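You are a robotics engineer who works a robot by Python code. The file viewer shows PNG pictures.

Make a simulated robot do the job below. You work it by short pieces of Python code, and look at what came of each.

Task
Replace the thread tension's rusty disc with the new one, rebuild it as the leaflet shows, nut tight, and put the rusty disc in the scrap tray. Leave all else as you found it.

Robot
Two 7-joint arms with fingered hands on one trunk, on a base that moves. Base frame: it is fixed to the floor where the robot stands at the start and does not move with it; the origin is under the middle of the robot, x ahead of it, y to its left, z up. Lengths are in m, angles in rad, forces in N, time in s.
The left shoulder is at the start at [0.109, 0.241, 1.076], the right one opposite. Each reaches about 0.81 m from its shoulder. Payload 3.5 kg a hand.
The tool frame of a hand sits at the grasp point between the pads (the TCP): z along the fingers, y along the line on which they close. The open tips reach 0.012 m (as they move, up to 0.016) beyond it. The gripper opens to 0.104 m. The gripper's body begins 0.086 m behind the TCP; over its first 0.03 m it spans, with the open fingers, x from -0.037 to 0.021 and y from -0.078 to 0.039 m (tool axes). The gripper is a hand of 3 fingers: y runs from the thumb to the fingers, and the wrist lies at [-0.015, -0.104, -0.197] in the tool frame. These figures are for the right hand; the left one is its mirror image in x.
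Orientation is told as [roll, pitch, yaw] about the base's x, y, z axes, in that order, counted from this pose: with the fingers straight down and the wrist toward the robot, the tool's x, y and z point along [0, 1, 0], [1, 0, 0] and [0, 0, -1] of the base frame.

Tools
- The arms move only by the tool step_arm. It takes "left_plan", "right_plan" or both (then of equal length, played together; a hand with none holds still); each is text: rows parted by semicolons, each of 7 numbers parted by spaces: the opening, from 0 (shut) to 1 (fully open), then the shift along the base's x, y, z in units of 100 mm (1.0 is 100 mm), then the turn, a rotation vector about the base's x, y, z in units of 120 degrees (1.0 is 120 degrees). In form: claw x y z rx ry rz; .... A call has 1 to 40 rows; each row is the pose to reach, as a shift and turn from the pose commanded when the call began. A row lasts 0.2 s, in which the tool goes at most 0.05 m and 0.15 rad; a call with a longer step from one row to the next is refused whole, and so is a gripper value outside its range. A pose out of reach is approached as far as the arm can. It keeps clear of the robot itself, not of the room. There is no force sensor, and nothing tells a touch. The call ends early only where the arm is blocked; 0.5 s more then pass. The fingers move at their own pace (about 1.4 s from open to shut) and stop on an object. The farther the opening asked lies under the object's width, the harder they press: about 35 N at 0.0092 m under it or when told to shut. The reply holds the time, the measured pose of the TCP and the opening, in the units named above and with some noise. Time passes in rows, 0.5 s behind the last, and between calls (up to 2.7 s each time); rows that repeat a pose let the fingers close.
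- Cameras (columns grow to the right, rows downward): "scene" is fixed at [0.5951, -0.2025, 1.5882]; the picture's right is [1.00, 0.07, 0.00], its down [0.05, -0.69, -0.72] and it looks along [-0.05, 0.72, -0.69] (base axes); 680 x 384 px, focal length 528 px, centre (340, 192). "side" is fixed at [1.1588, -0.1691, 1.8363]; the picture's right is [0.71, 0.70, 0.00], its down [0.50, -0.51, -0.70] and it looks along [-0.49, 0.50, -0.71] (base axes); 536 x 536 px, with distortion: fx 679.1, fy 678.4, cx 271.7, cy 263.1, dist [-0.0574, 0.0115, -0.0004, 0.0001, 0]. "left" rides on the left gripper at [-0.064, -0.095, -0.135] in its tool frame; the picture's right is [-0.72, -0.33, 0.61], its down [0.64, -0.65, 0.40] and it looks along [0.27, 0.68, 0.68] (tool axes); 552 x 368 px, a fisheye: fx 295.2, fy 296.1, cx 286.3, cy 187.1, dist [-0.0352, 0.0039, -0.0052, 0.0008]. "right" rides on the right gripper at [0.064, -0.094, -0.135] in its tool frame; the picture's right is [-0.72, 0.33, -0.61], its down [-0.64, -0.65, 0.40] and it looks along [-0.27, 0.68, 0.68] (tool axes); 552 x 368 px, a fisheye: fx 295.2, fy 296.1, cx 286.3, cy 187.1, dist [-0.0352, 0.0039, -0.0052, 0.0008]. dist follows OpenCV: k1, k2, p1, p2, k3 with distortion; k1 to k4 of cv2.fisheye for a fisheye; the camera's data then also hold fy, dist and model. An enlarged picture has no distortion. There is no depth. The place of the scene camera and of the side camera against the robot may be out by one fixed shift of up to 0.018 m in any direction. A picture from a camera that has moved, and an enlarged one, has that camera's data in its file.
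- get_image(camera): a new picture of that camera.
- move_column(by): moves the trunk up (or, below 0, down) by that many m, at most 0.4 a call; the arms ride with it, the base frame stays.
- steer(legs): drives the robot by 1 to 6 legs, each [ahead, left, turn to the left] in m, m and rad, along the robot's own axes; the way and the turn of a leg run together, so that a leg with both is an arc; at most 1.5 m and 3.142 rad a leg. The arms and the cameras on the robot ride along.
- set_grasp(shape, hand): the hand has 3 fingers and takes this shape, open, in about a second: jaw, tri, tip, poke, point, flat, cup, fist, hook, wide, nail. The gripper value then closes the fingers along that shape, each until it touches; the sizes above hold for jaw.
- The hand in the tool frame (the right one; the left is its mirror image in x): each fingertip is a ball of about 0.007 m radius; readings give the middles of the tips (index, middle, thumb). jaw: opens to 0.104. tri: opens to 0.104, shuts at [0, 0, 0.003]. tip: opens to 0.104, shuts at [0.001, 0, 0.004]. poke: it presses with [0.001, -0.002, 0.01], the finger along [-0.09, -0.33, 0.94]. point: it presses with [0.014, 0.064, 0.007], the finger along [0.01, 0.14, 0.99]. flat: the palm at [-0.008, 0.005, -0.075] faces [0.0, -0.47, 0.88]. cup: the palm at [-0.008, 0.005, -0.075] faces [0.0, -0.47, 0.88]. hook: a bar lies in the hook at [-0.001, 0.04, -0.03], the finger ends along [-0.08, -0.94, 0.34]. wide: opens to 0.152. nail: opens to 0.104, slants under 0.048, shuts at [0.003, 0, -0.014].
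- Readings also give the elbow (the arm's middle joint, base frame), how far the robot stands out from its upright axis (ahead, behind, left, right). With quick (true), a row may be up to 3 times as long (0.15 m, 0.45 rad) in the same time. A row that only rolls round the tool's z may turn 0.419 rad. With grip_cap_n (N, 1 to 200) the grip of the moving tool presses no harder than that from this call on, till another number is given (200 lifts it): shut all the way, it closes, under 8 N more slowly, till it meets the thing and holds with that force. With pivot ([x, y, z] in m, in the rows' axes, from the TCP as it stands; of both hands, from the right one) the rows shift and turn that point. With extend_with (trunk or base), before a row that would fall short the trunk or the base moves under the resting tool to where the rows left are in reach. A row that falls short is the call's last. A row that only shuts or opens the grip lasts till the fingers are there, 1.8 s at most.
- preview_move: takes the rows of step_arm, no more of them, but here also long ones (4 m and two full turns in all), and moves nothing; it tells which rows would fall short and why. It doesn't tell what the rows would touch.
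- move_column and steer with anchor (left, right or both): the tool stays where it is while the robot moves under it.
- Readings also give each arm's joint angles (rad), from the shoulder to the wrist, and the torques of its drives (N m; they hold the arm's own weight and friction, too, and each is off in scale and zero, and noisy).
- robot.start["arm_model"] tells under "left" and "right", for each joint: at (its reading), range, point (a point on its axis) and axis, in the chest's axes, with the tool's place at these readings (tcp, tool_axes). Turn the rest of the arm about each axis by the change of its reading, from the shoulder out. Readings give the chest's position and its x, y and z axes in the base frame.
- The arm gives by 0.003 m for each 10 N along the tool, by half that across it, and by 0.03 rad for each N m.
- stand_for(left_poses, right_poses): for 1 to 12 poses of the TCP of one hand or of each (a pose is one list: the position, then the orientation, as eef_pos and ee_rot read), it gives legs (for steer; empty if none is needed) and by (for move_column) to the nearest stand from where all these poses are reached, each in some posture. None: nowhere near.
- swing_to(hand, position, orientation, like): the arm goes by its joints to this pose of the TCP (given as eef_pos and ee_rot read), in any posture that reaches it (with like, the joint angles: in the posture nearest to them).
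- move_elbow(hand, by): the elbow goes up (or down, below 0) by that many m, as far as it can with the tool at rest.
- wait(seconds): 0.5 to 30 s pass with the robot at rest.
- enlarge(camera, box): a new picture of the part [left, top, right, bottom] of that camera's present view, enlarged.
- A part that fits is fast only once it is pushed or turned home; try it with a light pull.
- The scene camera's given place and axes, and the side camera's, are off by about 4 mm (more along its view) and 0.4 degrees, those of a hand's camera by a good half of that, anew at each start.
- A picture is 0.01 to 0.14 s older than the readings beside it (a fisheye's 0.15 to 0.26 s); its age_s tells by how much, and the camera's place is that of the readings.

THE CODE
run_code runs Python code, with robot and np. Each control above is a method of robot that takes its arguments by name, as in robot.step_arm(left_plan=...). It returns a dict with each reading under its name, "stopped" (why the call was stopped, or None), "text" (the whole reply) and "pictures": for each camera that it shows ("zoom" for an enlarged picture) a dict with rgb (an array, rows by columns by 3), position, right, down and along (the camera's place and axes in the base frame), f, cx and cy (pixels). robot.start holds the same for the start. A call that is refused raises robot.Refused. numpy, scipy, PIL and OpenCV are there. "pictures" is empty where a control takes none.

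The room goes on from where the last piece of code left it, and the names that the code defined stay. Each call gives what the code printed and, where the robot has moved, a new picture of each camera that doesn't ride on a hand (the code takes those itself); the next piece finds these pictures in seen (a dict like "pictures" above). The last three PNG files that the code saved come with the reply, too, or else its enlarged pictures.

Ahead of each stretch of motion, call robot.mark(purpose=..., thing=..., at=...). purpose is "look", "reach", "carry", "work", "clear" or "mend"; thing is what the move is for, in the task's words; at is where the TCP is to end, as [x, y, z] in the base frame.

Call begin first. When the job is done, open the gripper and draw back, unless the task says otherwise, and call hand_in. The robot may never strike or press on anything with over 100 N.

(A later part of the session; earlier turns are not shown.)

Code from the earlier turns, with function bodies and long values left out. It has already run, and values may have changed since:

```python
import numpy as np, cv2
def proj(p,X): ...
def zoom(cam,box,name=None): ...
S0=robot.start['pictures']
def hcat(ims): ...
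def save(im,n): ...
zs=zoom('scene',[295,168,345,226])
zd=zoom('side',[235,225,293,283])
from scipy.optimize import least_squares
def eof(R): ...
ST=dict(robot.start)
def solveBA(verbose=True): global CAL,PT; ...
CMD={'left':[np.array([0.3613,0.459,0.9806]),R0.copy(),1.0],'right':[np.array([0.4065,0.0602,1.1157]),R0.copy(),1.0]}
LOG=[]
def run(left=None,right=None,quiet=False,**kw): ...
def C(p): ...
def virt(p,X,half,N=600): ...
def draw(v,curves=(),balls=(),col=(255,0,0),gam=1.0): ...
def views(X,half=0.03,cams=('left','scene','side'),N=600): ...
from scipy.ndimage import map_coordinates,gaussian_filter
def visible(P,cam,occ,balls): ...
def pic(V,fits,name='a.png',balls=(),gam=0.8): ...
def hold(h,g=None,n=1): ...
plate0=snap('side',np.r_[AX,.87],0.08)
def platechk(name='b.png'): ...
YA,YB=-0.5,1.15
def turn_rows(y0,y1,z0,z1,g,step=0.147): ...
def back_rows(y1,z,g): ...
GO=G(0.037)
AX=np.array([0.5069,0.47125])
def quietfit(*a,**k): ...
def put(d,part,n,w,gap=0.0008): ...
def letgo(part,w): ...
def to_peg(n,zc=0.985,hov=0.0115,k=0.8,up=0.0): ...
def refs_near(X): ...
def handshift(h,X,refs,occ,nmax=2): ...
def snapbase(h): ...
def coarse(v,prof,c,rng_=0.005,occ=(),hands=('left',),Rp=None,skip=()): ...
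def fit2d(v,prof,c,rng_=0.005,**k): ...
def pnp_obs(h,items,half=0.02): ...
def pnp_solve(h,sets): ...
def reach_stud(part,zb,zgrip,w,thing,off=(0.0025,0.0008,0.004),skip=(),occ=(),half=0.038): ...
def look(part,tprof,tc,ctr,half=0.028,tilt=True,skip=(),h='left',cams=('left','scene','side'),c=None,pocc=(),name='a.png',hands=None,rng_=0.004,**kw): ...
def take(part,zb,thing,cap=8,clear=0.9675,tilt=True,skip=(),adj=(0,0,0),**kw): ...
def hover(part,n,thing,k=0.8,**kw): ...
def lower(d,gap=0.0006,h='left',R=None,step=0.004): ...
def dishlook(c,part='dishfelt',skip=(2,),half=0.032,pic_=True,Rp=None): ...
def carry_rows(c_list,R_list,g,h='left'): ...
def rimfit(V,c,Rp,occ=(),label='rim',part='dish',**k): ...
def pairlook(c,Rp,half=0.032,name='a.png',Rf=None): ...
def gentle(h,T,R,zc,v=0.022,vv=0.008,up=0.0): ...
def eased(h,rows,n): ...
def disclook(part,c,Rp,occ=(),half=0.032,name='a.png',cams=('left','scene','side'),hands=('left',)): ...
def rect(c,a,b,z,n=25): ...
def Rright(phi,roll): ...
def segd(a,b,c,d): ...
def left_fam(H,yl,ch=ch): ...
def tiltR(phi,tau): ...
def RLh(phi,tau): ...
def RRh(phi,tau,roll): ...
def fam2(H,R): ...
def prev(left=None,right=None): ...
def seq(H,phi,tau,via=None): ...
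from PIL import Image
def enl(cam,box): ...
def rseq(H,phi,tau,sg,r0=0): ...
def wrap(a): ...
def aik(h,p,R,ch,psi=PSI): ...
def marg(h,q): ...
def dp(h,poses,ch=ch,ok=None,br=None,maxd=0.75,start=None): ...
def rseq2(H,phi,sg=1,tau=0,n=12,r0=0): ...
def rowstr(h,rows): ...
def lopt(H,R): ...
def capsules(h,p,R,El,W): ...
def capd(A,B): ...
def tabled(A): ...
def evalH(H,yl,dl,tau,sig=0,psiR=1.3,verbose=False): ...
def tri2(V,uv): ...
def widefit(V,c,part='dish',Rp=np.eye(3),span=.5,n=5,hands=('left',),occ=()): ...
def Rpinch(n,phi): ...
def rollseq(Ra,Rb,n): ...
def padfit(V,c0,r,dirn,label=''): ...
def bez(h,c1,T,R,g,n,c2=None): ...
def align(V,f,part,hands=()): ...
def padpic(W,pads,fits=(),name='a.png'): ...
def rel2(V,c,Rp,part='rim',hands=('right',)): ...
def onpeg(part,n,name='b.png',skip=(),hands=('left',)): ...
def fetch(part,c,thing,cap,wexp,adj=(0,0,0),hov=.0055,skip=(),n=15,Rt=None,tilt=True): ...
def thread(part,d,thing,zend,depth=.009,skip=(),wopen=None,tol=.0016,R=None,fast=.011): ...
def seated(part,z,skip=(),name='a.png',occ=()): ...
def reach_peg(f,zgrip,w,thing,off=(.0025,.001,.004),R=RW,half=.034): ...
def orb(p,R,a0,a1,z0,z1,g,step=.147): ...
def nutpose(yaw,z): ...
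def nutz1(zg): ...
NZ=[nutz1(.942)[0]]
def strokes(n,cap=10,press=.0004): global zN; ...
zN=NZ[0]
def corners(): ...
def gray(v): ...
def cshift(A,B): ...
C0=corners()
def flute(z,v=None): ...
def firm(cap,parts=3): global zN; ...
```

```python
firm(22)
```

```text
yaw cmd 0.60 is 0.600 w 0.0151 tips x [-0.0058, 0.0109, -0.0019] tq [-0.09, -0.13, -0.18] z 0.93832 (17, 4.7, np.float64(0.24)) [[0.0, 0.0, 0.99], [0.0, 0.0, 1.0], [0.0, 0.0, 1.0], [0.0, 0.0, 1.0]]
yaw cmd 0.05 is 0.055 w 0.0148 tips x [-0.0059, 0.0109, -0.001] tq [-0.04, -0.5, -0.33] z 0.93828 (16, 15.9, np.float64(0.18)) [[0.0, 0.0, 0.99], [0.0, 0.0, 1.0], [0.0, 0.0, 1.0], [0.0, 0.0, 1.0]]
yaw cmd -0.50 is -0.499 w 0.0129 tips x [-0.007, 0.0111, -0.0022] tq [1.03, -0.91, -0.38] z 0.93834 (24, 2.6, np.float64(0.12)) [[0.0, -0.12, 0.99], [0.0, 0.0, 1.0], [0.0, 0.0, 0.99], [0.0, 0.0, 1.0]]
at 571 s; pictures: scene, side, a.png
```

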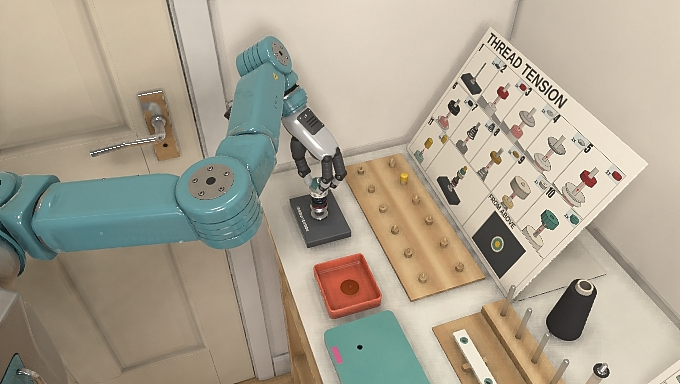

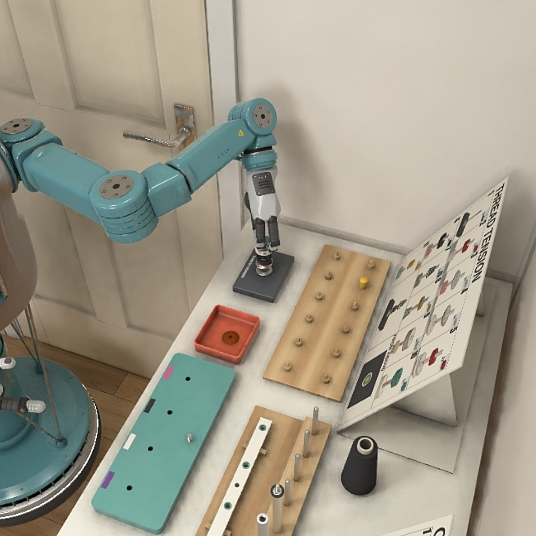

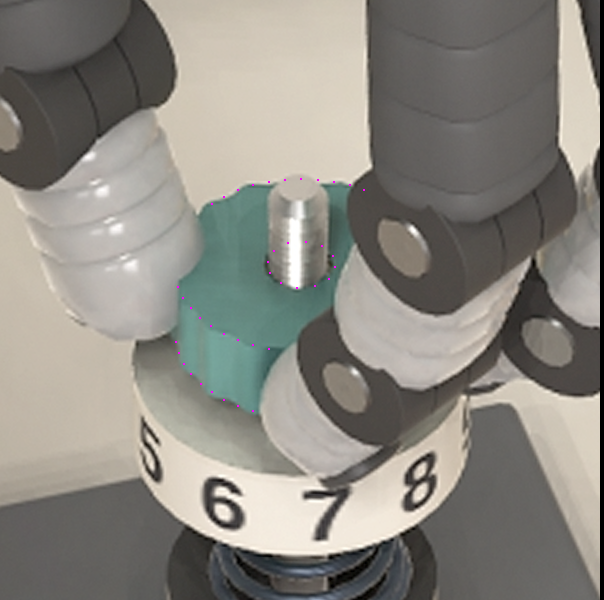

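```python
z=zN+.009;robot.mark(purpose='work',thing='check that the nut is tight',at=list(nutpose(.25,z)[0]))
run(hold('left',GO)+back_rows(.75,z,GO),quiet=True,grip_cap_n=24)
Va=views([*AX,zN+.008],.022,('scene','side'));print(nutz1(zN)[0],flute(zN))
run([(*nutpose(.75,z),0.0)]+turn_rows(.75,.25,z,z,0.0,step=.11),quiet=True,grip_cap_n=24)
print(ST['left_ee_rot'],ST['left_width'],ST['left_fingertips'],ST['left_joint torques'][4:],cshift(C0,corners()))
robot.mark(purpose='clear',thing='nut',at=list(CMD['left'][0]));run(hold('left',GO),quiet=True)
Vb=views([*AX,zN+.008],.022,('scene','side'));print(nutz1(zN)[0],flute(zN),cshift(C0,corners()))
Image.fromarray(np.vstack([np.hstack([v['rgb'] for v in Va]),np.hstack([v['rgb'] for v in Vb])]).astype(np.uint8)).save('a.png')
Image.fromarray(np.hstack([np.dstack([a['rgb'][...,1],b['rgb'][...,1],b['rgb'][...,1]]) for a,b in zip(Va,Vb)]).astype(np.uint8)).save('b.png')
```

```text
0.938363505023626 (16, 14.8, np.float64(0.21))
[0.005, 0.0, 0.251] 0.0134 [[-0.0069, 0.011, 0.003], [0.0112, 0.0109, 0.0035], [-0.0057, -0.0123, 0.0019]] [0.11, -0.68, -0.3] [[0.0, 0.0, 0.99], [0.0, 0.0, 1.0], [0.0, 0.0, 1.0], [0.0, 0.0, 1.0]]
0.9384192464832358 (16, 12.6, np.float64(0.2)) [[0.0, 0.0, 0.98], [0.0, 0.0, 0.99], [0.0, -0.12, 1.0], [0.0, 0.0, 1.0]]
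at 580 s; pictures: scene, side, a.png, b.png
```

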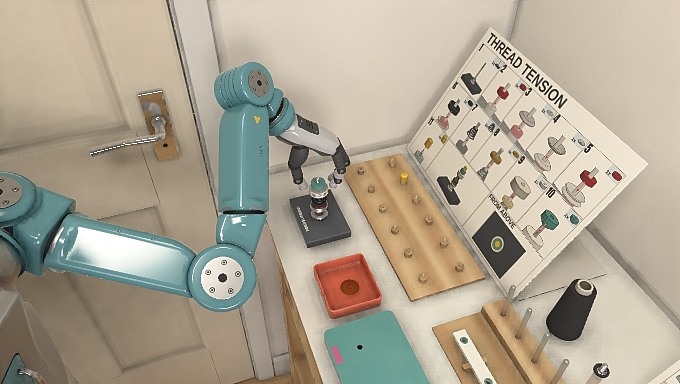

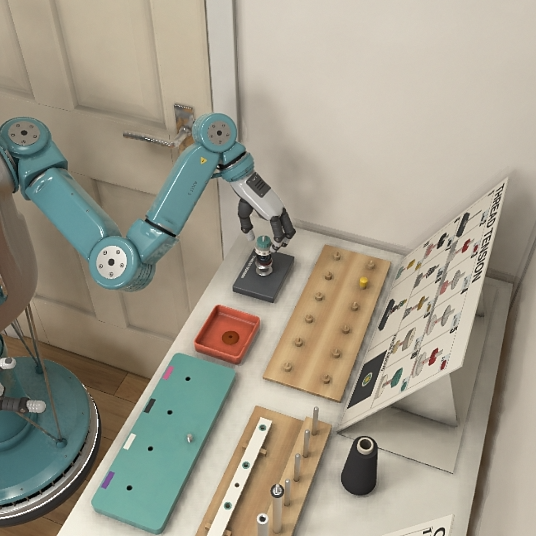

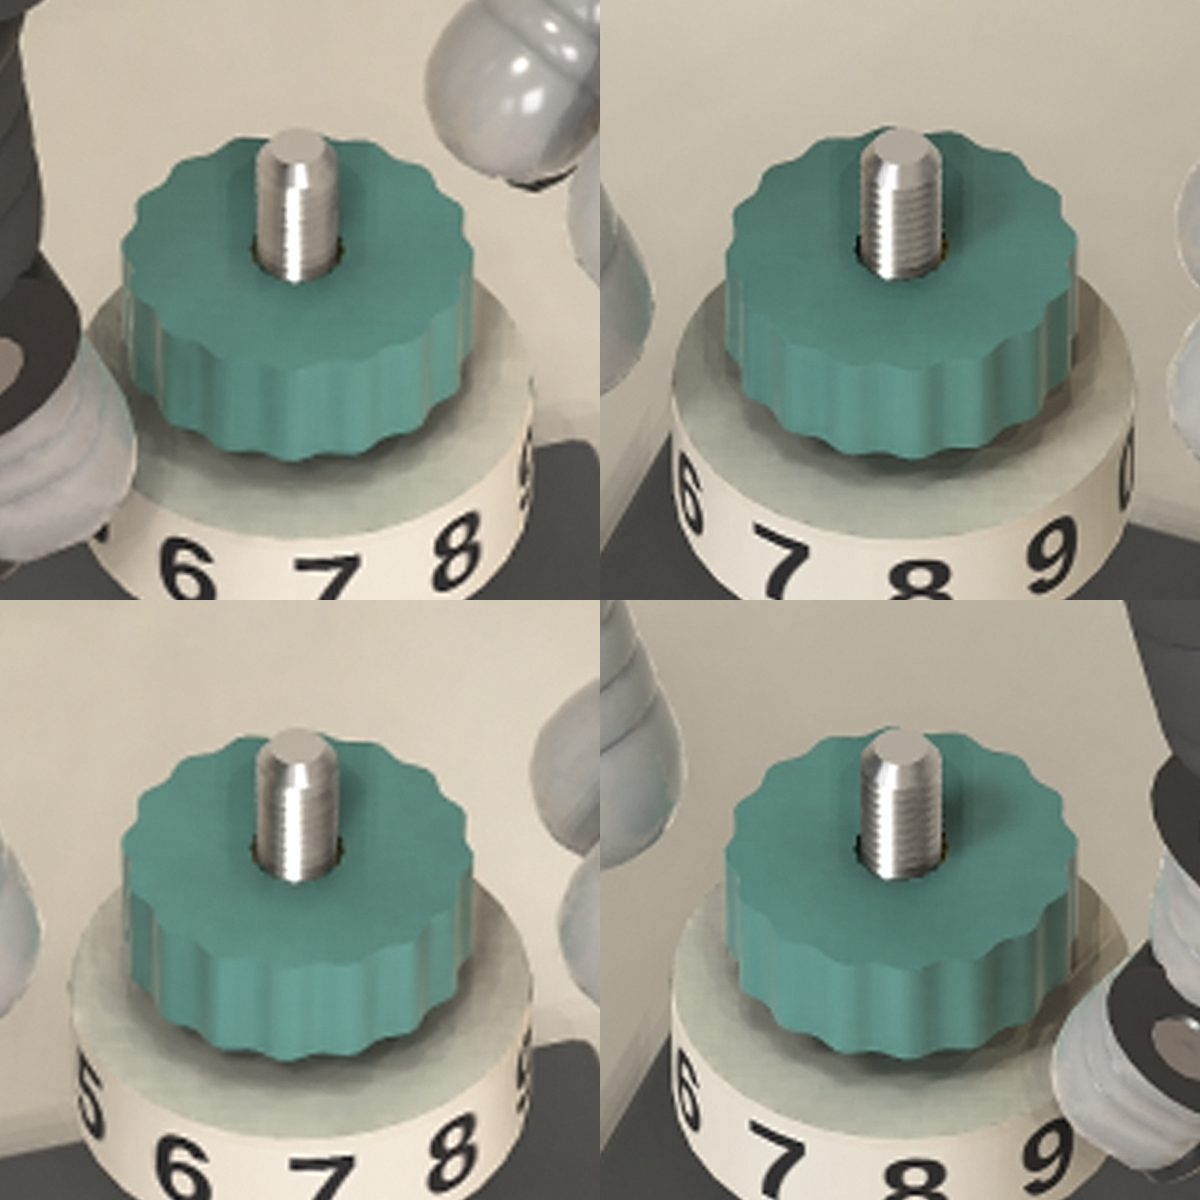

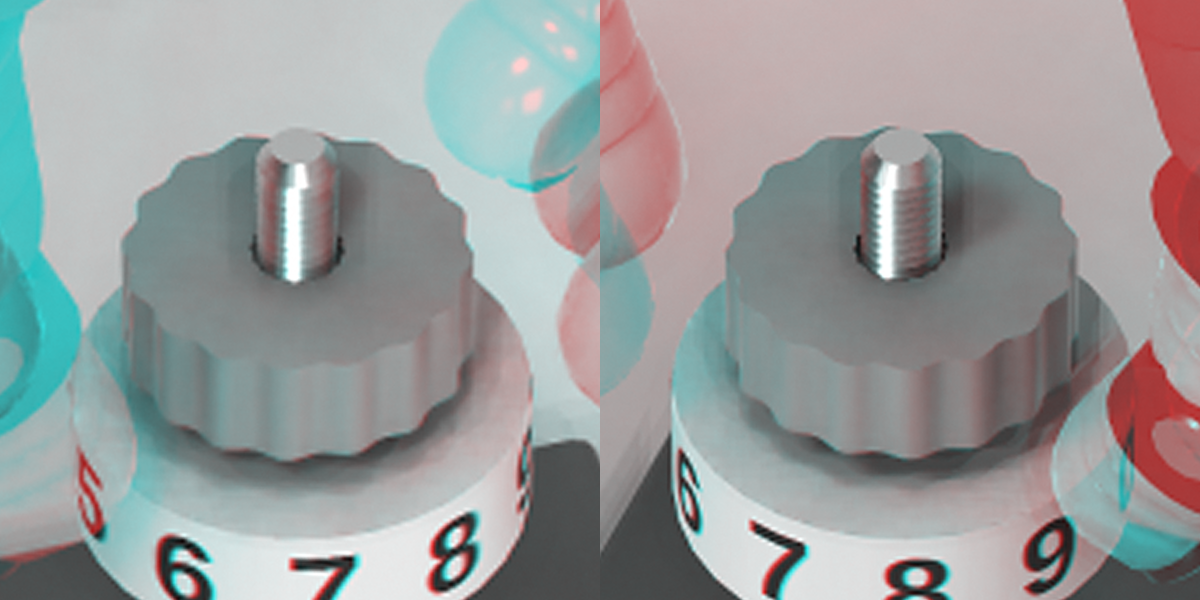

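```python
def polar(v,z):
    a=np.radians(np.arange(0,360,.5));r_=np.arange(.0052,.0112,.00007);A,Rr=np.meshgrid(a,r_);P=np.c_[AX[0]+(Rr*np.cos(A)).ravel(),AX[1]+(Rr*np.sin(A)).ravel(),np.full(A.size,z)];u=proj(v,P)
    g=v['rgb'][...,1].astype(float);g=gaussian_filter(g,2)-gaussian_filter(g,9);im=map_coordinates(g,[u[:,1],u[:,0]],order=1).reshape(A.shape)
    az=np.arctan2(v['along'][1],v['along'][0]);m=np.abs(wrap(A-az))>.95;return np.clip(im,-1.5,1.5),m
for a,b in zip(Va,Vb):
    pa,m=polar(a,zN+.013);pb,_=polar(b,zN+.013);cs=[]
    for s in range(-10,70):
        q=np.roll(pb,s,1);mm=m&np.roll(m,s,1);cs.append(np.corrcoef(pa[mm],q[mm])[0,1])
    cs=np.array(cs);print(a['cam'],'best turn %.1f deg'%((cs.argmax()-10)*.5),'corr %.2f'%cs.max(),'at 24 deg %.2f'%cs[55:61].max())
fc=onpeg('cap','F1',name='a.png')
```

```text
scene best turn 0.0 deg corr 0.58 at 24 deg 0.24
side best turn 0.5 deg corr 0.62 at 24 deg 0.18
cap on peg c [666.27 581.59 866.85] axis  inl 96% 
   [ 0.41 -0.27  0.25]
at 583 s; pictures: a.png
```

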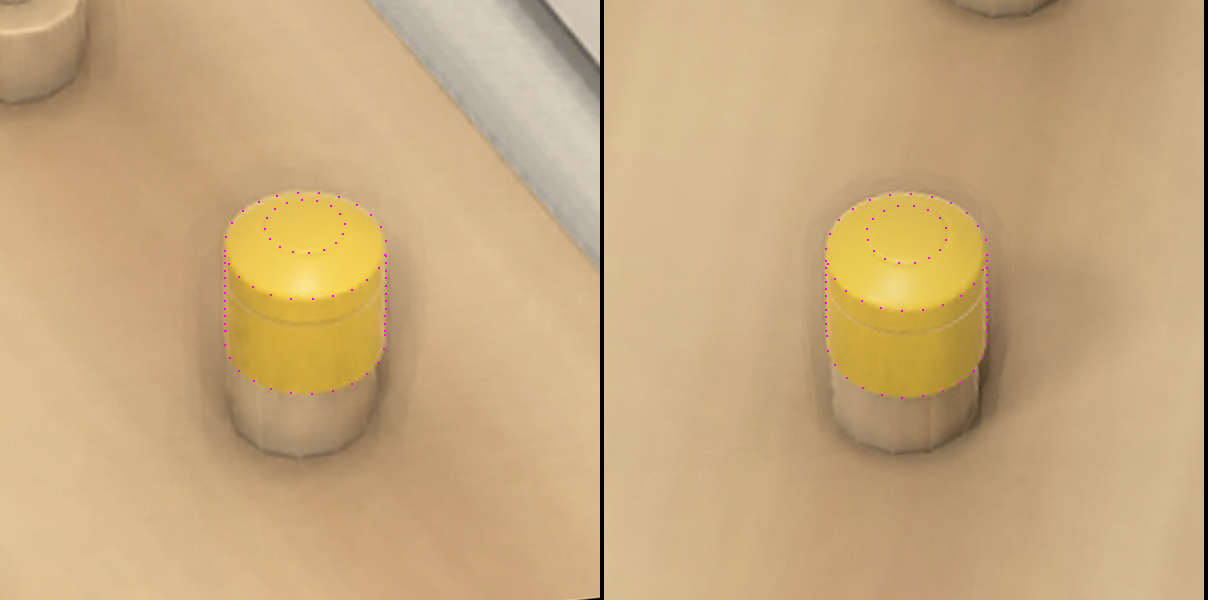

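```python
V=reach_peg(fc,.0075,.03,'yellow cap',half=.03)
cands=[]
for k,v in list(globals().items()):
    if isinstance(v,dict) and 'rgb' in v and 'position' in v: cands.append((k,v.get('cam'),v['rgb'].shape,round(float(v['f']))))
    elif isinstance(v,(list,tuple)) and len(v) and isinstance(v[0],dict) and 'rgb' in v[0]: cands.append((k,[x.get('cam') for x in v]))
    elif isinstance(v,dict) and len(v) and all(isinstance(x,dict) and 'rgb' in x for x in v.values()): cands.append((k,list(v.keys())))
print(cands);platechk('b.png');Image.fromarray(plate0['rgb'].astype(np.uint8)).save('c.png')
```

```text
left t 586.0 pos [0.6653 0.5785 0.8777] err mm [-0.6  1.5  0.1] rot [-0.002, -0.002, 0.403] rerr [-0.001 -0.003  0.003] w 0.0312
   tips [[-0.0063, 0.022, 0.0041], [0.01, 0.0219, 0.0043], [-0.0005, -0.0223, 0.0032]] 
   q [1.6, 0.237, 1.114, 0.864, 2.438, 1.26, 2.536] tq [15.73, 1.45, -3.53, 1.52, 0.45, -0.54, -0.07] elbow [0.3919, 0.3363, 1.0257] ey 0.151
[array([-7.1, 21. , -7.3]), array([ 9.2, 20.9, -7.1]), array([ -1.4, -23.3,  -8.1])]
[('seen', ['scene', 'side']), ('z1', None, (384, 680, 3), 698), ('z3', None, (536, 536, 3), 4040), ('S0', ['scene', 'right', 'left', 'side']), ('sc', None, (384, 680, 3), 528), ('sd', None, (536, 536, 3), 679), ('tiles', [None, None, None, None, None, None, None, None, None, None, None, None, None, None, None, None, None, None, None, None, None, None, None, None]), ('zs', None, (384, 680, 3), 3492), ('zd', None, (536, 536, 3), 6264), ('ns', None, (384, 680, 3), 5064), ('nd', None, (536, 536, 3), 7862), ('b1', None, (384, 680, 3), 2383), ('b2', None, (384, 680, 3), 2383), ('d1', None, (536, 536, 3), 3297), ('d2', None, (536, 536, 3), 3287), ('lz', None, (552, 552, 3), 648), ('f1', None, (384, 680, 3), 3376), ('f3', None, (384, 680, 3), 2242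), ('f4', None, (536, 536, 3), 5933), ('f5', None, (384, 680, 3), 4051), ('rz', None, (552, 552, 3), 279), ('c2', None, (536, 536, 3), 4849), ('w1', None, (384, 680, 3), 1013), ('w2', None, (536, 536, 3), 1501), ('q1', None, (384, 680, 3), 1013), ('a', 'side', (600, 600, 3), 17308), ('b', 'side', (600, 600, 3), 17308), ('V', ['left', 'scene', 'side']), ('hA', 'left', (552, 552, 3), 446), ('vl', 'left', (600, 600, 3), 1468), ('vs', 'scene', (600, 600, 3), 8075), ('vd', 'side', (600, 600, 3), 10869), ('W', ['left', 'scene', 'side']), ('VT', ['left', 'scene', 'side']), ('hl', 'left', (368, 552, 3), 295), ('w3', None, (384, 680, 3), 3376), ('w4', None, (536, 536, 3), 1376), ('q3', None, (384, 680, 3), 3376), ('q4', None, (536, 536, 3), 1376), ('plate0', 'side', (536, 536, 3), 4432), ('V0', ['left', 'scene', 'side']), ('VS', ['left', 'scene', 'side']), ('Vs', ['scene', 'side', 'scene', 'side']), ('Vp', ['left', 'scene', 'side']), ('V2', ['left', 'scene', 'side', 'right']), ('Vq', ['scene', 'side']), ('Vt', ['left', 'scene', 'side']), ('VR', ['scene', 'side']), ('v', 'side', (600, 600, 3), 7315), ('W2', ['left', 'scene', 'side', 'right']), ('Wv', ['left', 'scene', 'right']), ('V4', ['left', 'scene', 'side']), ('C0', ['scene', 'scene', 'side', 'side']), ('Va', ['scene', 'side']), ('Vb', ['scene', 'side'])]
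at 588 s; pictures: scene, side, a.png, b.png, c.png
```

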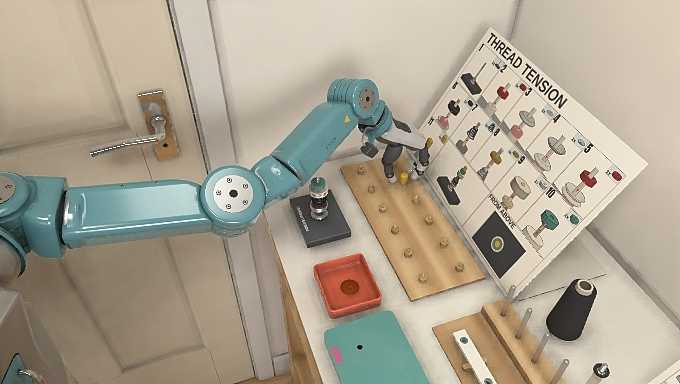

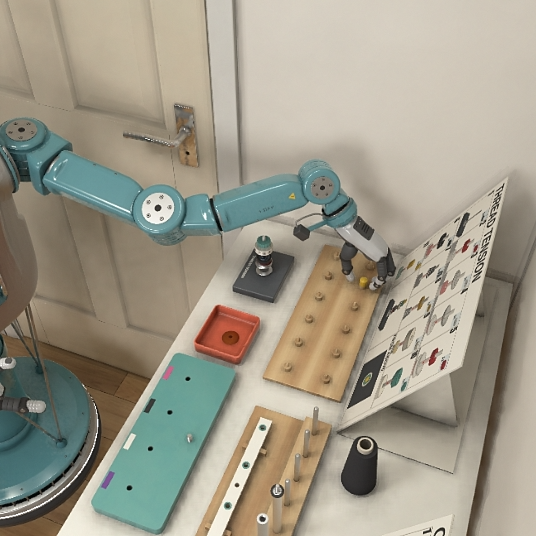

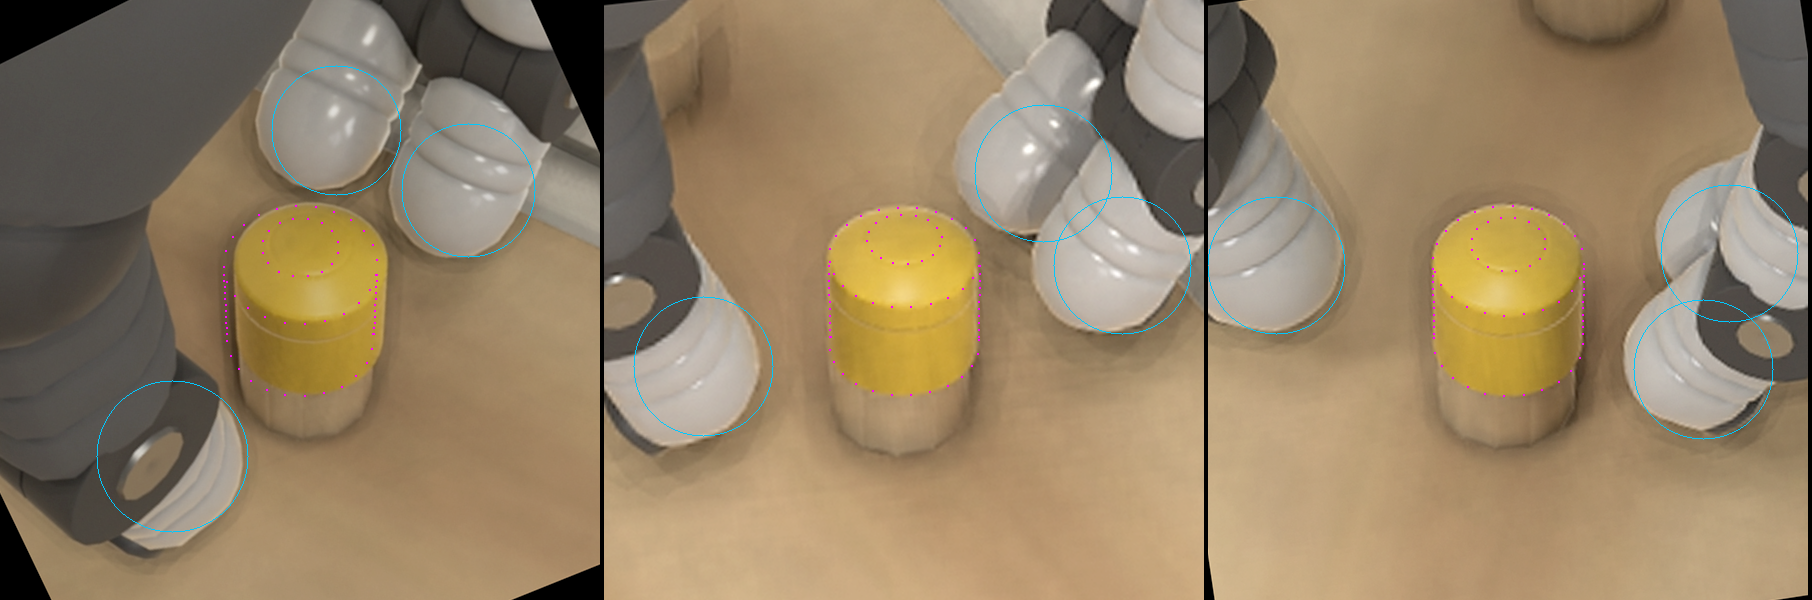

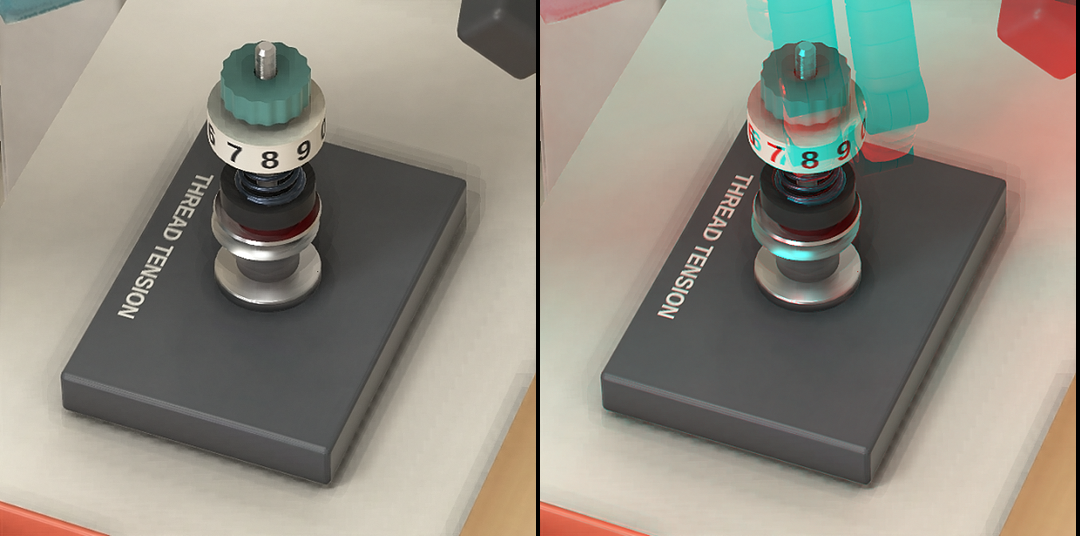

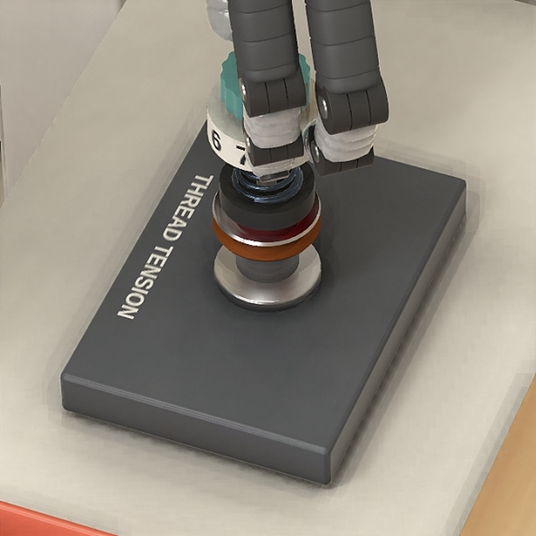

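```python
X=np.r_[AX,.935];old=[]
for pz,cam in((zs,'scene'),(zd,'side')):
    q=dict(pz);q['cam']=cam;old.append(virt(q,X,.04))
new=views(X,.04,('scene','side'))
for nm,VV in(('old',old),('new',new)):
    print(nm,[round(quietfit([v],'nut',[*AX,.9384],prior=(.0003,.00001,.003) if v['cam']=='scene' else (.00001,.00001,.003),per=False,hands=(),srch=(.001,.0006,.0004),occ=[('cap',np.r_[AX,.9534])])['c'][2]*1e3,2) for v in VV],
      np.round(quietfit(VV,'dial',[*AX,.9272],per=False,hands=(),srch=(.001,.0006,.0004),occ=[('nut',np.r_[AX,.9384])])['c']*1e3,2))
Image.fromarray(np.vstack([np.hstack([v['rgb'] for v in old]),np.hstack([v['rgb'] for v in new])]).astype(np.uint8)).save('a.png')
```

```text
old [np.float64(938.47), np.float64(938.67)] [506.61 471.67 927.2 ]
new [np.float64(938.49), np.float64(938.82)] [506.87 471.45 927.42]
at 590 s; pictures: a.png
```

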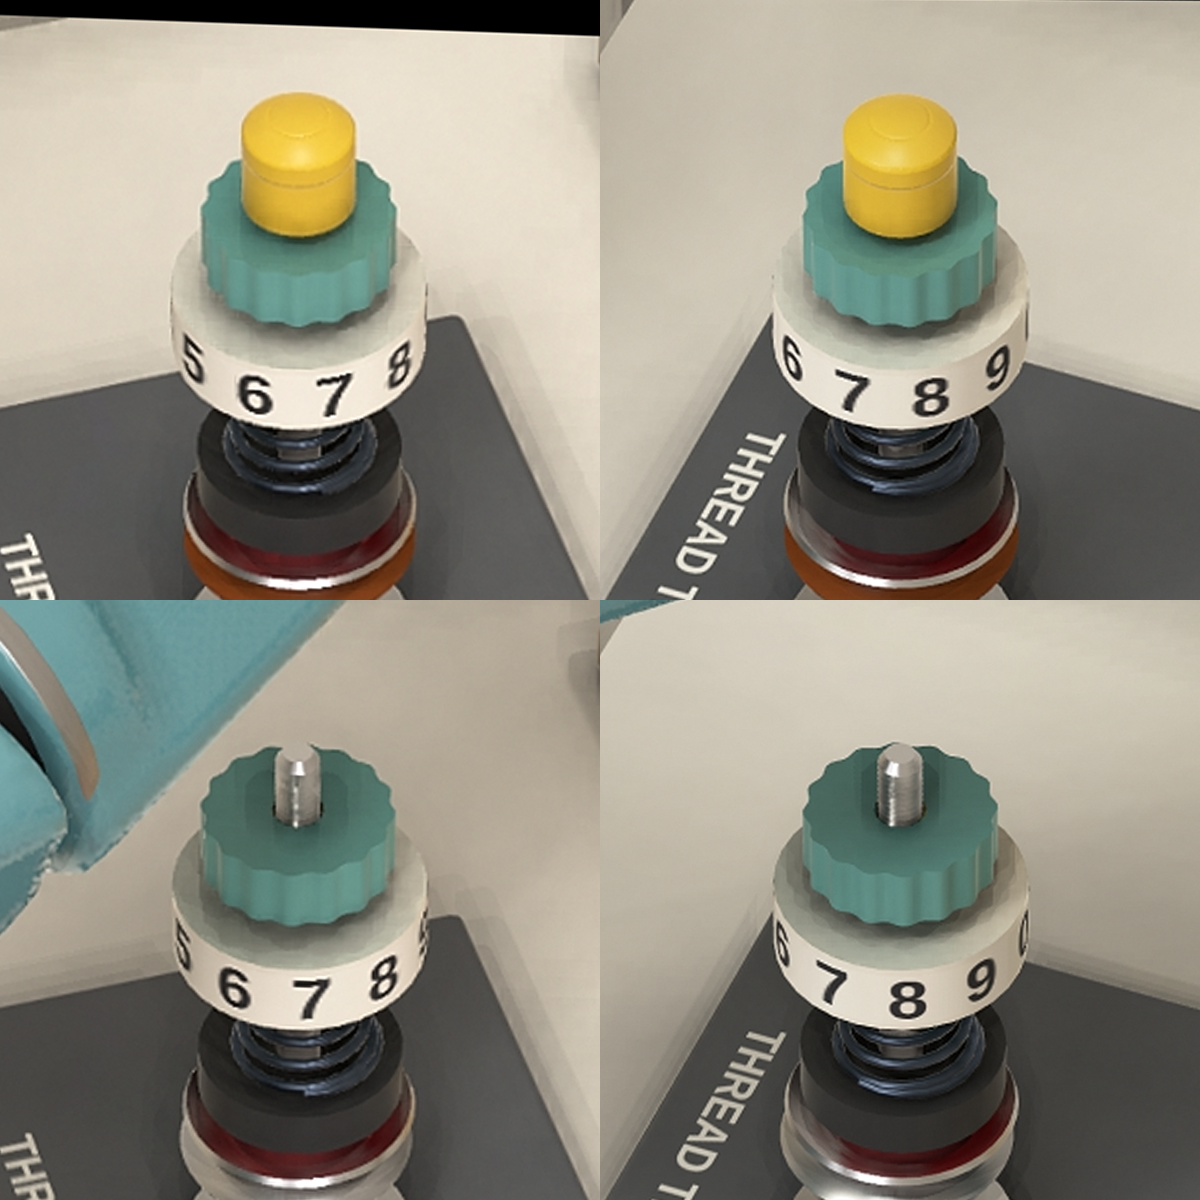

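```python
def same_zoom(pz,cam):
    base=S0[cam];Hh,Ww=pz['rgb'].shape[:2];cr=[proj(base,pz['position']+pz['along']+((u-pz['cx'])*pz['right']+(w-pz['cy'])*pz['down'])/pz['f'])[0] for u,w in((0,Hh/2),(Ww/2,0),(Ww,Hh/2),(Ww/2,Hh))]
    box=[round(cr[0][0]),round(cr[1][1]),round(cr[2][0]),round(cr[3][1])];q=dict(zoom(cam,box));q['cam']=cam;return q
def nutfit(v,z0=.9385):
    """height, flute phase of the nut from its front lower edge and its side/back top edge"""
    g=v['rgb'].astype(float);s=gaussian_filter((g[...,1]+g[...,2]-2*g[...,0])/(g.sum(-1)+30)*255,1.0);az=np.arctan2(-v['along'][1],-v['along'][0]);obs=[]
    for zt,rng_a in((.004,np.linspace(-1.0,1.0,90)),(.013,np.r_[np.linspace(1.9,2.35,22),np.linspace(-2.35,-1.9,22)])):
        for a in az+rng_a:
            P=np.array([AX[0]+.0125*np.cos(a),AX[1]+.0125*np.sin(a),z0+zt]);u=proj(v,P)[0];n=proj(v,P+.001*np.array([np.cos(a),np.sin(a),0]))[0]-u;k=np.linalg.norm(n);n/=k;o=np.arange(-9,9.01,.25)
            pr_=map_coordinates(s,[u[1]+o*n[1],u[0]+o*n[0]],order=1);gr=np.clip(-np.gradient(pr_),0,None)**3;dz=(proj(v,P+[0,0,.001])[0]-u)
            obs.append((a,(gr*o).sum()/gr.sum(),k,dz@n,zt))
    a,o,k,dzn,zt=np.array(obs).T;Aa=np.c_[dzn,k*np.cos(16*a),k*np.sin(16*a)];x=least_squares(lambda x:Aa@x-o,np.zeros(3),loss='soft_l1',f_scale=.5).x
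    Ab=np.c_[Aa,k];xb=least_squares(lambda x:Ab@x-o,np.zeros(4),loss='soft_l1',f_scale=.5).x
    return round(z0*1e3+x[0],3),round(z0*1e3+xb[0],3),round(xb[3],2),round(np.degrees(np.arctan2(x[2],x[1]))/16%22.5,1)
for pz,cam in((zs,'scene'),(zd,'side')):
    q=dict(pz);q['cam']=cam;vo=virt(q,X,.04);print(cam,'old',nutfit(vo))
    for i in range(3):
        qn=same_zoom(pz,cam);vn=virt(qn,X,.04);a_,b_=[np.hypot(*np.gradient(gray(x)))[300:560,430:590] if cam=='scene' else np.hypot(*np.gradient(gray(x)))[420:595,40:195] for x in(vo,vn)]
        print('   new',nutfit(vn),'f',round(qn['f']),round(pz['f']),'plate shift px',np.round(cv2.phaseCorrelate(a_.astype(np.float64),b_.astype(np.float64),cv2.createHanningWindow(a_.shape[::-1],cv2.CV_64F))[0],2))
```

```text
scene old (np.float64(938.076), np.float64(938.042), np.float64(-0.03), np.float64(6.8))
   new (np.float64(938.204), np.float64(938.2), np.float64(-0.0), np.float64(2.7)) f 3492 3492 plate shift px [ 0.02 -0.25]
   new (np.float64(938.208), np.float64(938.211), np.float64(0.0), np.float64(2.8)) f 3492 3492 plate shift px [ 0.01 -0.18]
   new (np.float64(938.22), np.float64(938.217), np.float64(-0.0), np.float64(2.6)) f 3492 3492 plate shift px [-0.01 -0.14]
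side old (np.float64(938.325), np.float64(938.386), np.float64(0.06), np.float64(6.7))
   new (np.float64(938.417), np.float64(938.455), np.float64(0.04), np.float64(3.1)) f 6264 6264 plate shift px [ 0.79 -0.95]
   new (np.float64(938.411), np.float64(938.45), np.float64(0.04), np.float64(3.0)) f 6264 6264 plate shift px [ 0.79 -0.95]
   new (np.float64(938.422), np.float64(938.46), np.float64(0.04), np.float64(2.9)) f 6264 6264 plate shift px [ 0.79 -0.95]
at 593 s; pictures: 1075_zoom.png, 1076_zoom.png, 1077_zoom.png
```

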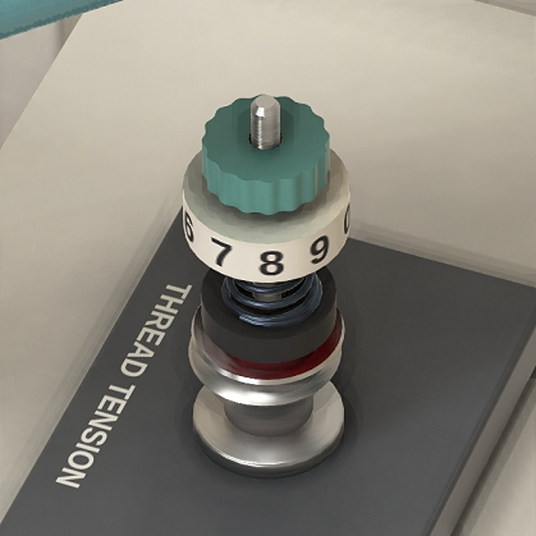

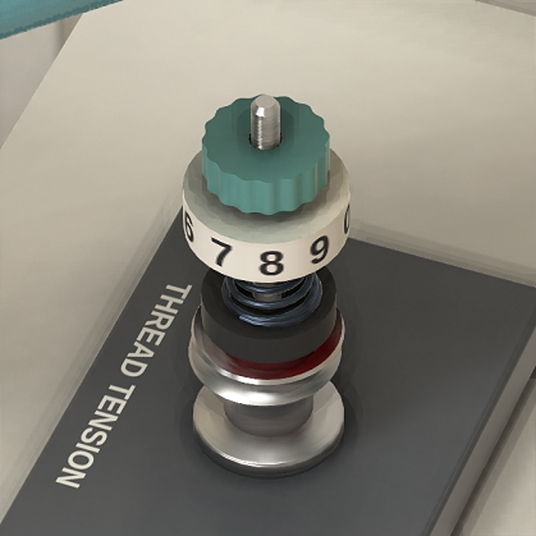

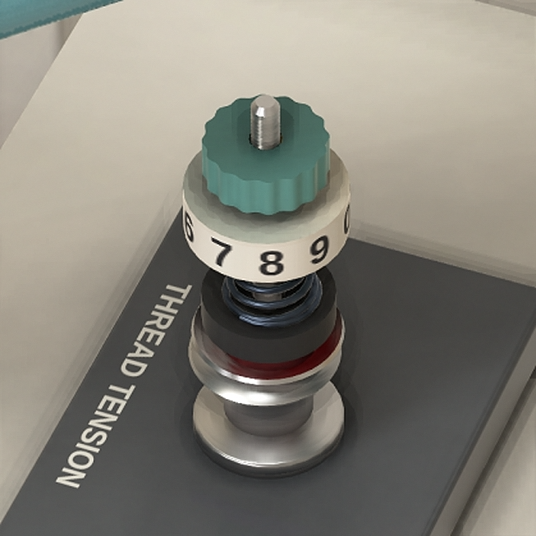

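```python
def edge_shift(po,pn,P,Tn,w=5):
    """shift (px, along the edge normal) of the edge at the points P between two pictures of one view"""
    q=C(po);go,gn=[gaussian_filter(np.log(x['rgb'].astype(float)+12),(.8,.8,0)) for x in(po,pn)];out=[];o=np.arange(-w,w+.01,.25)
    for p_,t_ in zip(P,Tn):
        u=proj(q,p_)[0];t=proj(q,p_+1e-4*t_)[0]-u;t/=np.linalg.norm(t);n=np.array([-t[1],t[0]]);cs=[]
        if not(8<u[0]<go.shape[1]-8 and 8<u[1]<go.shape[0]-8): continue
        for g in(go,gn):
            pr_=sum(np.stack([map_coordinates(g[...,j],[u[1]+o*n[1]+a*t[1],u[0]+o*n[0]+a*t[0]],order=3) for j in range(3)],-1) for a in(-2,0,2));gr=np.linalg.norm(np.gradient(pr_,axis=0),axis=1);j=gr.argmax();wt=np.clip(gr-.5*gr[j],0,None)*(np.abs(o-o[j])<2.6);cs.append(((wt*o).sum()/wt.sum(),gr[j]))
        if min(cs[0][1],cs[1][1])>.03 and abs(cs[1][0]-cs[0][0])<2: out.append((p_,n,cs[1][0]-cs[0][0],q))
    return out
pairs=[]
for pz,cam in((zs,'scene'),(zd,'side')):
    q=dict(pz);q['cam']=cam;pairs.append((q,same_zoom(pz,cam)))
def solve_motion(E,rot=True,z=False):
    A=[];b=[]
    for p_,n,s,q in E:
        u=proj(q,p_)[0];cols=[np.array([1.,0,0]),np.array([0,1.,0])]+([np.cross([0,0,1.],p_-np.r_[AX,0])*17.45] if rot else [])+([np.array([0,0,1.])] if z else []);A.append([(proj(q,p_+1e-4*c)[0]-u)@n*10 for c in cols]);b.append(s)
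    A=np.array(A);b=np.array(b);x=least_squares(lambda x:A@x-b,np.zeros(A.shape[1]),loss='soft_l1',f_scale=.15).x;return np.round(x,3),len(b),round(float(np.median(np.abs(A@x-b))),2)
E=[]
for po,pn in pairs:
    for a,b in(('pA','pB'),('pB','pC'),('pD','pA')):
        t=np.linspace(.05,.95,40)[:,None];P=PT[a]+t*(PT[b]-PT[a]);ok=visible(P,C(po)['position'],[([[18,75],[18,0]],np.r_[AX,.885])] and [(np.array([[.019,.075],[.019,0]]),np.r_[AX,.88])],[]);E+=edge_shift(po,pn,P[ok],np.tile((PT[b]-PT[a])/np.linalg.norm(PT[b]-PT[a]),(ok.sum(),1)))
print('plate dx,dy (mm), turn (deg)',solve_motion(E))
def ring(r,z,a0,a1,n=40,both=True):
    E=[]
    for po,pn in pairs:
        d=C(po)['position'][:2]-AX;az=np.arctan2(d[1],d[0]);a=az+(np.r_[np.linspace(a0,a1,n),-np.linspace(a0,a1,n)]);E+=edge_shift(po,pn,np.c_[AX[0]+r*np.cos(a),AX[1]+r*np.sin(a),np.full(len(a),z)],np.c_[-np.sin(a),np.cos(a),0*a],w=4)
    return E
print('flange',solve_motion(ring(.016,.8695,0,1.6),False),solve_motion(ring(.016,.8695,0,1.6),False,True))
print('dial',solve_motion(ring(.017,.9274,0,1.5)+ring(.017,.9382,1.5,2.2),False,True))
print('black',solve_motion(ring(.014,.9004,0,1.5),False,True))
save(hcat([np.dstack([po['rgb'][...,1],pn['rgb'][...,1],pn['rgb'][...,1]]).astype(np.uint8) for po,pn in pairs[1:]]),'a.png')
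for x in LOG:
    if x[0]=='left' and np.linalg.norm(x[1][:2]-AX)<.005 and .945<x[1][2]<.955: print(np.round(eof(x[2])[2],2),np.round(x[1][2],4),x[4][4:],end=' | ')
```

```text
plate dx,dy (mm), turn (deg) (array([ 0.017,  0.046, -0.009]), 160, 0.1)
flange (array([-0.002,  0.029]), 143, 0.11) (array([-0.03 ,  0.077, -0.066]), 143, 0.11)
dial (array([ 0.189, -0.008, -0.05 ]), 249, 0.08)
black (array([0.186, 0.325, 0.015]), 152, 0.07)
-0.5 0.9515 [0.5, 0.07, 0.01] | 0.0 0.9515 [0.27, -0.26, -0.18] | 1.0 0.9518 [-0.06, -0.81, -0.15] | 1.15 0.9516 [0.48, -1.2, -0.02] | 1.15 0.952 [0.47, -0.97, -0.06] | 1.15 0.9524 [0.17, -1.51, -0.06] | 1.15 0.9531 [0.02, -1.72, -0.03] | 1.15 0.9532 [-0.52, -0.88, -0.13] | 1.15 0.9535 [0.43, -1.27, 0.04] | 1.15 0.9538 [0.27, -1.22, 0.02] | 1.15 0.9541 [0.11, -1.39, 0.0] | 1.15 0.9544 [0.38, -0.84, -0.06] | 1.15 0.9546 [0.35, -1.28, 0.02] | 1.15 0.9549 [0.17, -1.46, -0.07] | 0.4 0.9524 [0.38, -0.18, -0.09] | 0.4 0.9464 [0.43, -0.59, -0.05] | 0.4 0.947 [0.54, -0.65, -0.08] | -0.5 0.9534 [0.41, 0.3, -0.01] | -0.5 0.9545 [0.89, -0.61, -0.24] | -0.5 0.9542 [0.48, -0.29, -0.15] | -0.5 0.9541 [1.05, -0.41, -0.23] | -0.5 0.9539 [0.51, -0.41, -0.19] | -0.5 0.9537 [0.66, -0.19, -0.17] | -0.5 0.9534 [0.75, -0.43, -0.18] | -0.5 0.9532 [0.57, -0.32, -0.17] | -0.5 0.9529 [0.56, 0.01, -0.03] | -0.5 0.9526 [0.82, 0.12, -0.1] | -0.5 0.9524 [0.51, -0.35, -0.16] | -0.5 0.9522 [0.56, -0.12, -0.09] | -0.5 0.9519 [0.68, -0.33, -0.14] | -0.5 0.9516 [0.89, -0.24, -0.24] | 0.6 0.9519 [0.36, -0.62, -0.04] | 0.05 0.9519 [0.56, -0.53, -0.14] | -0.5 0.9519 [0.74, -0.06, -0.06] | 0.6 0.9517 [0.71, -0.86, -0.04] | 0.05 0.9517 [0.83, -0.9, -0.18] | -0.5 0.9517 [0.99, -0.25, -0.19] | 0.6 0.9514 [-0.09, -0.13, -0.18] | 0.05 0.9514 [-0.04, -0.5, -0.33] | -0.5 0.9514 [1.03, -0.91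, -0.38] | 0.75 0.9508 [0.53, -0.48, -0.15] | 0.25 0.9508 [0.11, -0.68, -0.3] | 0.25 0.9508 [0.54, -0.39, -0.05] |
at 595 s; pictures: a.png
```

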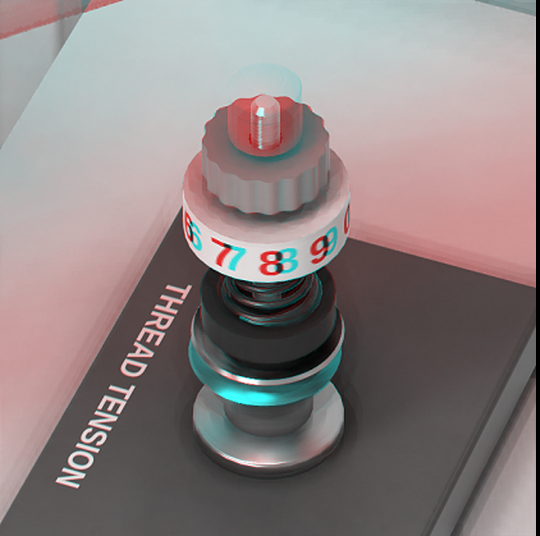

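```python
def nutobs(p,z0=.9384):
    q=C(p);g=p['rgb'].astype(float);s=gaussian_filter((g[...,1]+g[...,2]-2*g[...,0])/(g.sum(-1)+30)*255,.6);d=q['position'][:2]-AX;az=np.arctan2(d[1],d[0]);obs=[]
    for zt,ra in((.004,np.linspace(-1.45,1.45,150)),(.013,np.r_[np.linspace(1.7,2.3,30),np.linspace(-2.3,-1.7,30)])):
        for a in az+ra:
            e=np.array([np.cos(a),np.sin(a),0]);P=np.r_[AX,z0+zt]+.0125*e;u=proj(q,P)[0];t=proj(q,P+1e-4*np.array([-e[1],e[0],0]))[0]-u;n=np.array([-t[1],t[0]])/np.linalg.norm(t);J=lambda c:(proj(q,P+1e-4*np.array(c))[0]-u)@n*10
            if J(e)<0:n=-n
            k=q['f']/np.linalg.norm(P-q['position'])*1e-3;o=np.arange(-1.1*k,1.1*k,.1);pr_=map_coordinates(s,[u[1]+o*n[1],u[0]+o*n[0]],order=3);gr=np.clip(-np.gradient(pr_),0,None)**3
            obs.append(np.array([(gr*o).sum()/gr.sum(),J([1,0,0]),J([0,1,0]),J([0,0,1]),J(e),J(e)*np.cos(16*a),J(e)*np.sin(16*a)])/k)
    return np.array(obs)
for nm,i in(('old',0),('new',1)):
    O=np.vstack([nutobs(pr_[i]) for pr_ in pairs]);r_=least_squares(lambda x:O[:,1:]@x-O[:,0],np.zeros(6),loss='soft_l1',f_scale=.06);x=r_.x
    sd_=np.sqrt(np.diag(np.linalg.inv(O[:,1:].T@O[:,1:])))*np.median(np.abs(r_.fun))*1.5;print(nm,np.round(x[:4],3),'+-',np.round(sd_[:4],3),'phase %.1f'%(np.degrees(np.arctan2(x[5],x[4]))/16%22.5))
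```

```text
old [-0.192  0.235 -0.371  0.022] +- [0.01  0.017 0.019 0.006] phase 7.0
new [-0.256  0.418 -0.467  0.021] +- [0.008 0.013 0.015 0.004] phase 3.2
at 595 s; pictures: none, as the robot has not moved
```

```python
W,f,d=fetch('cap',fc['c'],'yellow cap',15,.0075,adj=(.0014,.0003,.0006),n=15,hov=.0045)
```

```text
grip w 0.0085 [[-0.0051, 0.0093, 0.0045], [0.011, 0.0079, 0.0042], [0.0009, -0.013, 0.0025]]
  in tool [ 4.36  0.7  11.35] [ 0.  0. -1.]
left t 601.3 pos [0.5101 0.4683 0.9769] err mm [ 1.4  0.3 -1. ] rot [0.001, 0.003, 0.403] rerr [-0.     0.003  0.003] w 0.0063
   tips [[-0.0056, 0.0084, 0.0036], [0.0106, 0.0066, 0.0044], [-0.0007, -0.0121, 0.0024]] 
   q [1.457, -0.093, 0.84, 1.951, 2.402, 2.0, 2.279] tq [13.59, 1.99, -4.13, 0.6, 0.51, -0.52, -0.07] elbow [0.3994, 0.2369, 0.9892] ey 0.057
fixed cams c [508.36 470.81 967.74] axis [0.005 0.02  1.   ] inl 94%  scene(-0.00,0.10|94% 52) side(-0.00,-0.05|97% 47)
  hand cam off [-0.53 -1.13] 3-view [-0.11 -0.   -0.  ] [0.016 0.02  1.   ]
  in tool [ 2.73  0.67 10.11] [ 0.013  0.022 -1.   ]
  part-target mm [ 1.34 -0.44  6.74]
at 602 s; pictures: scene, side, a.png
```

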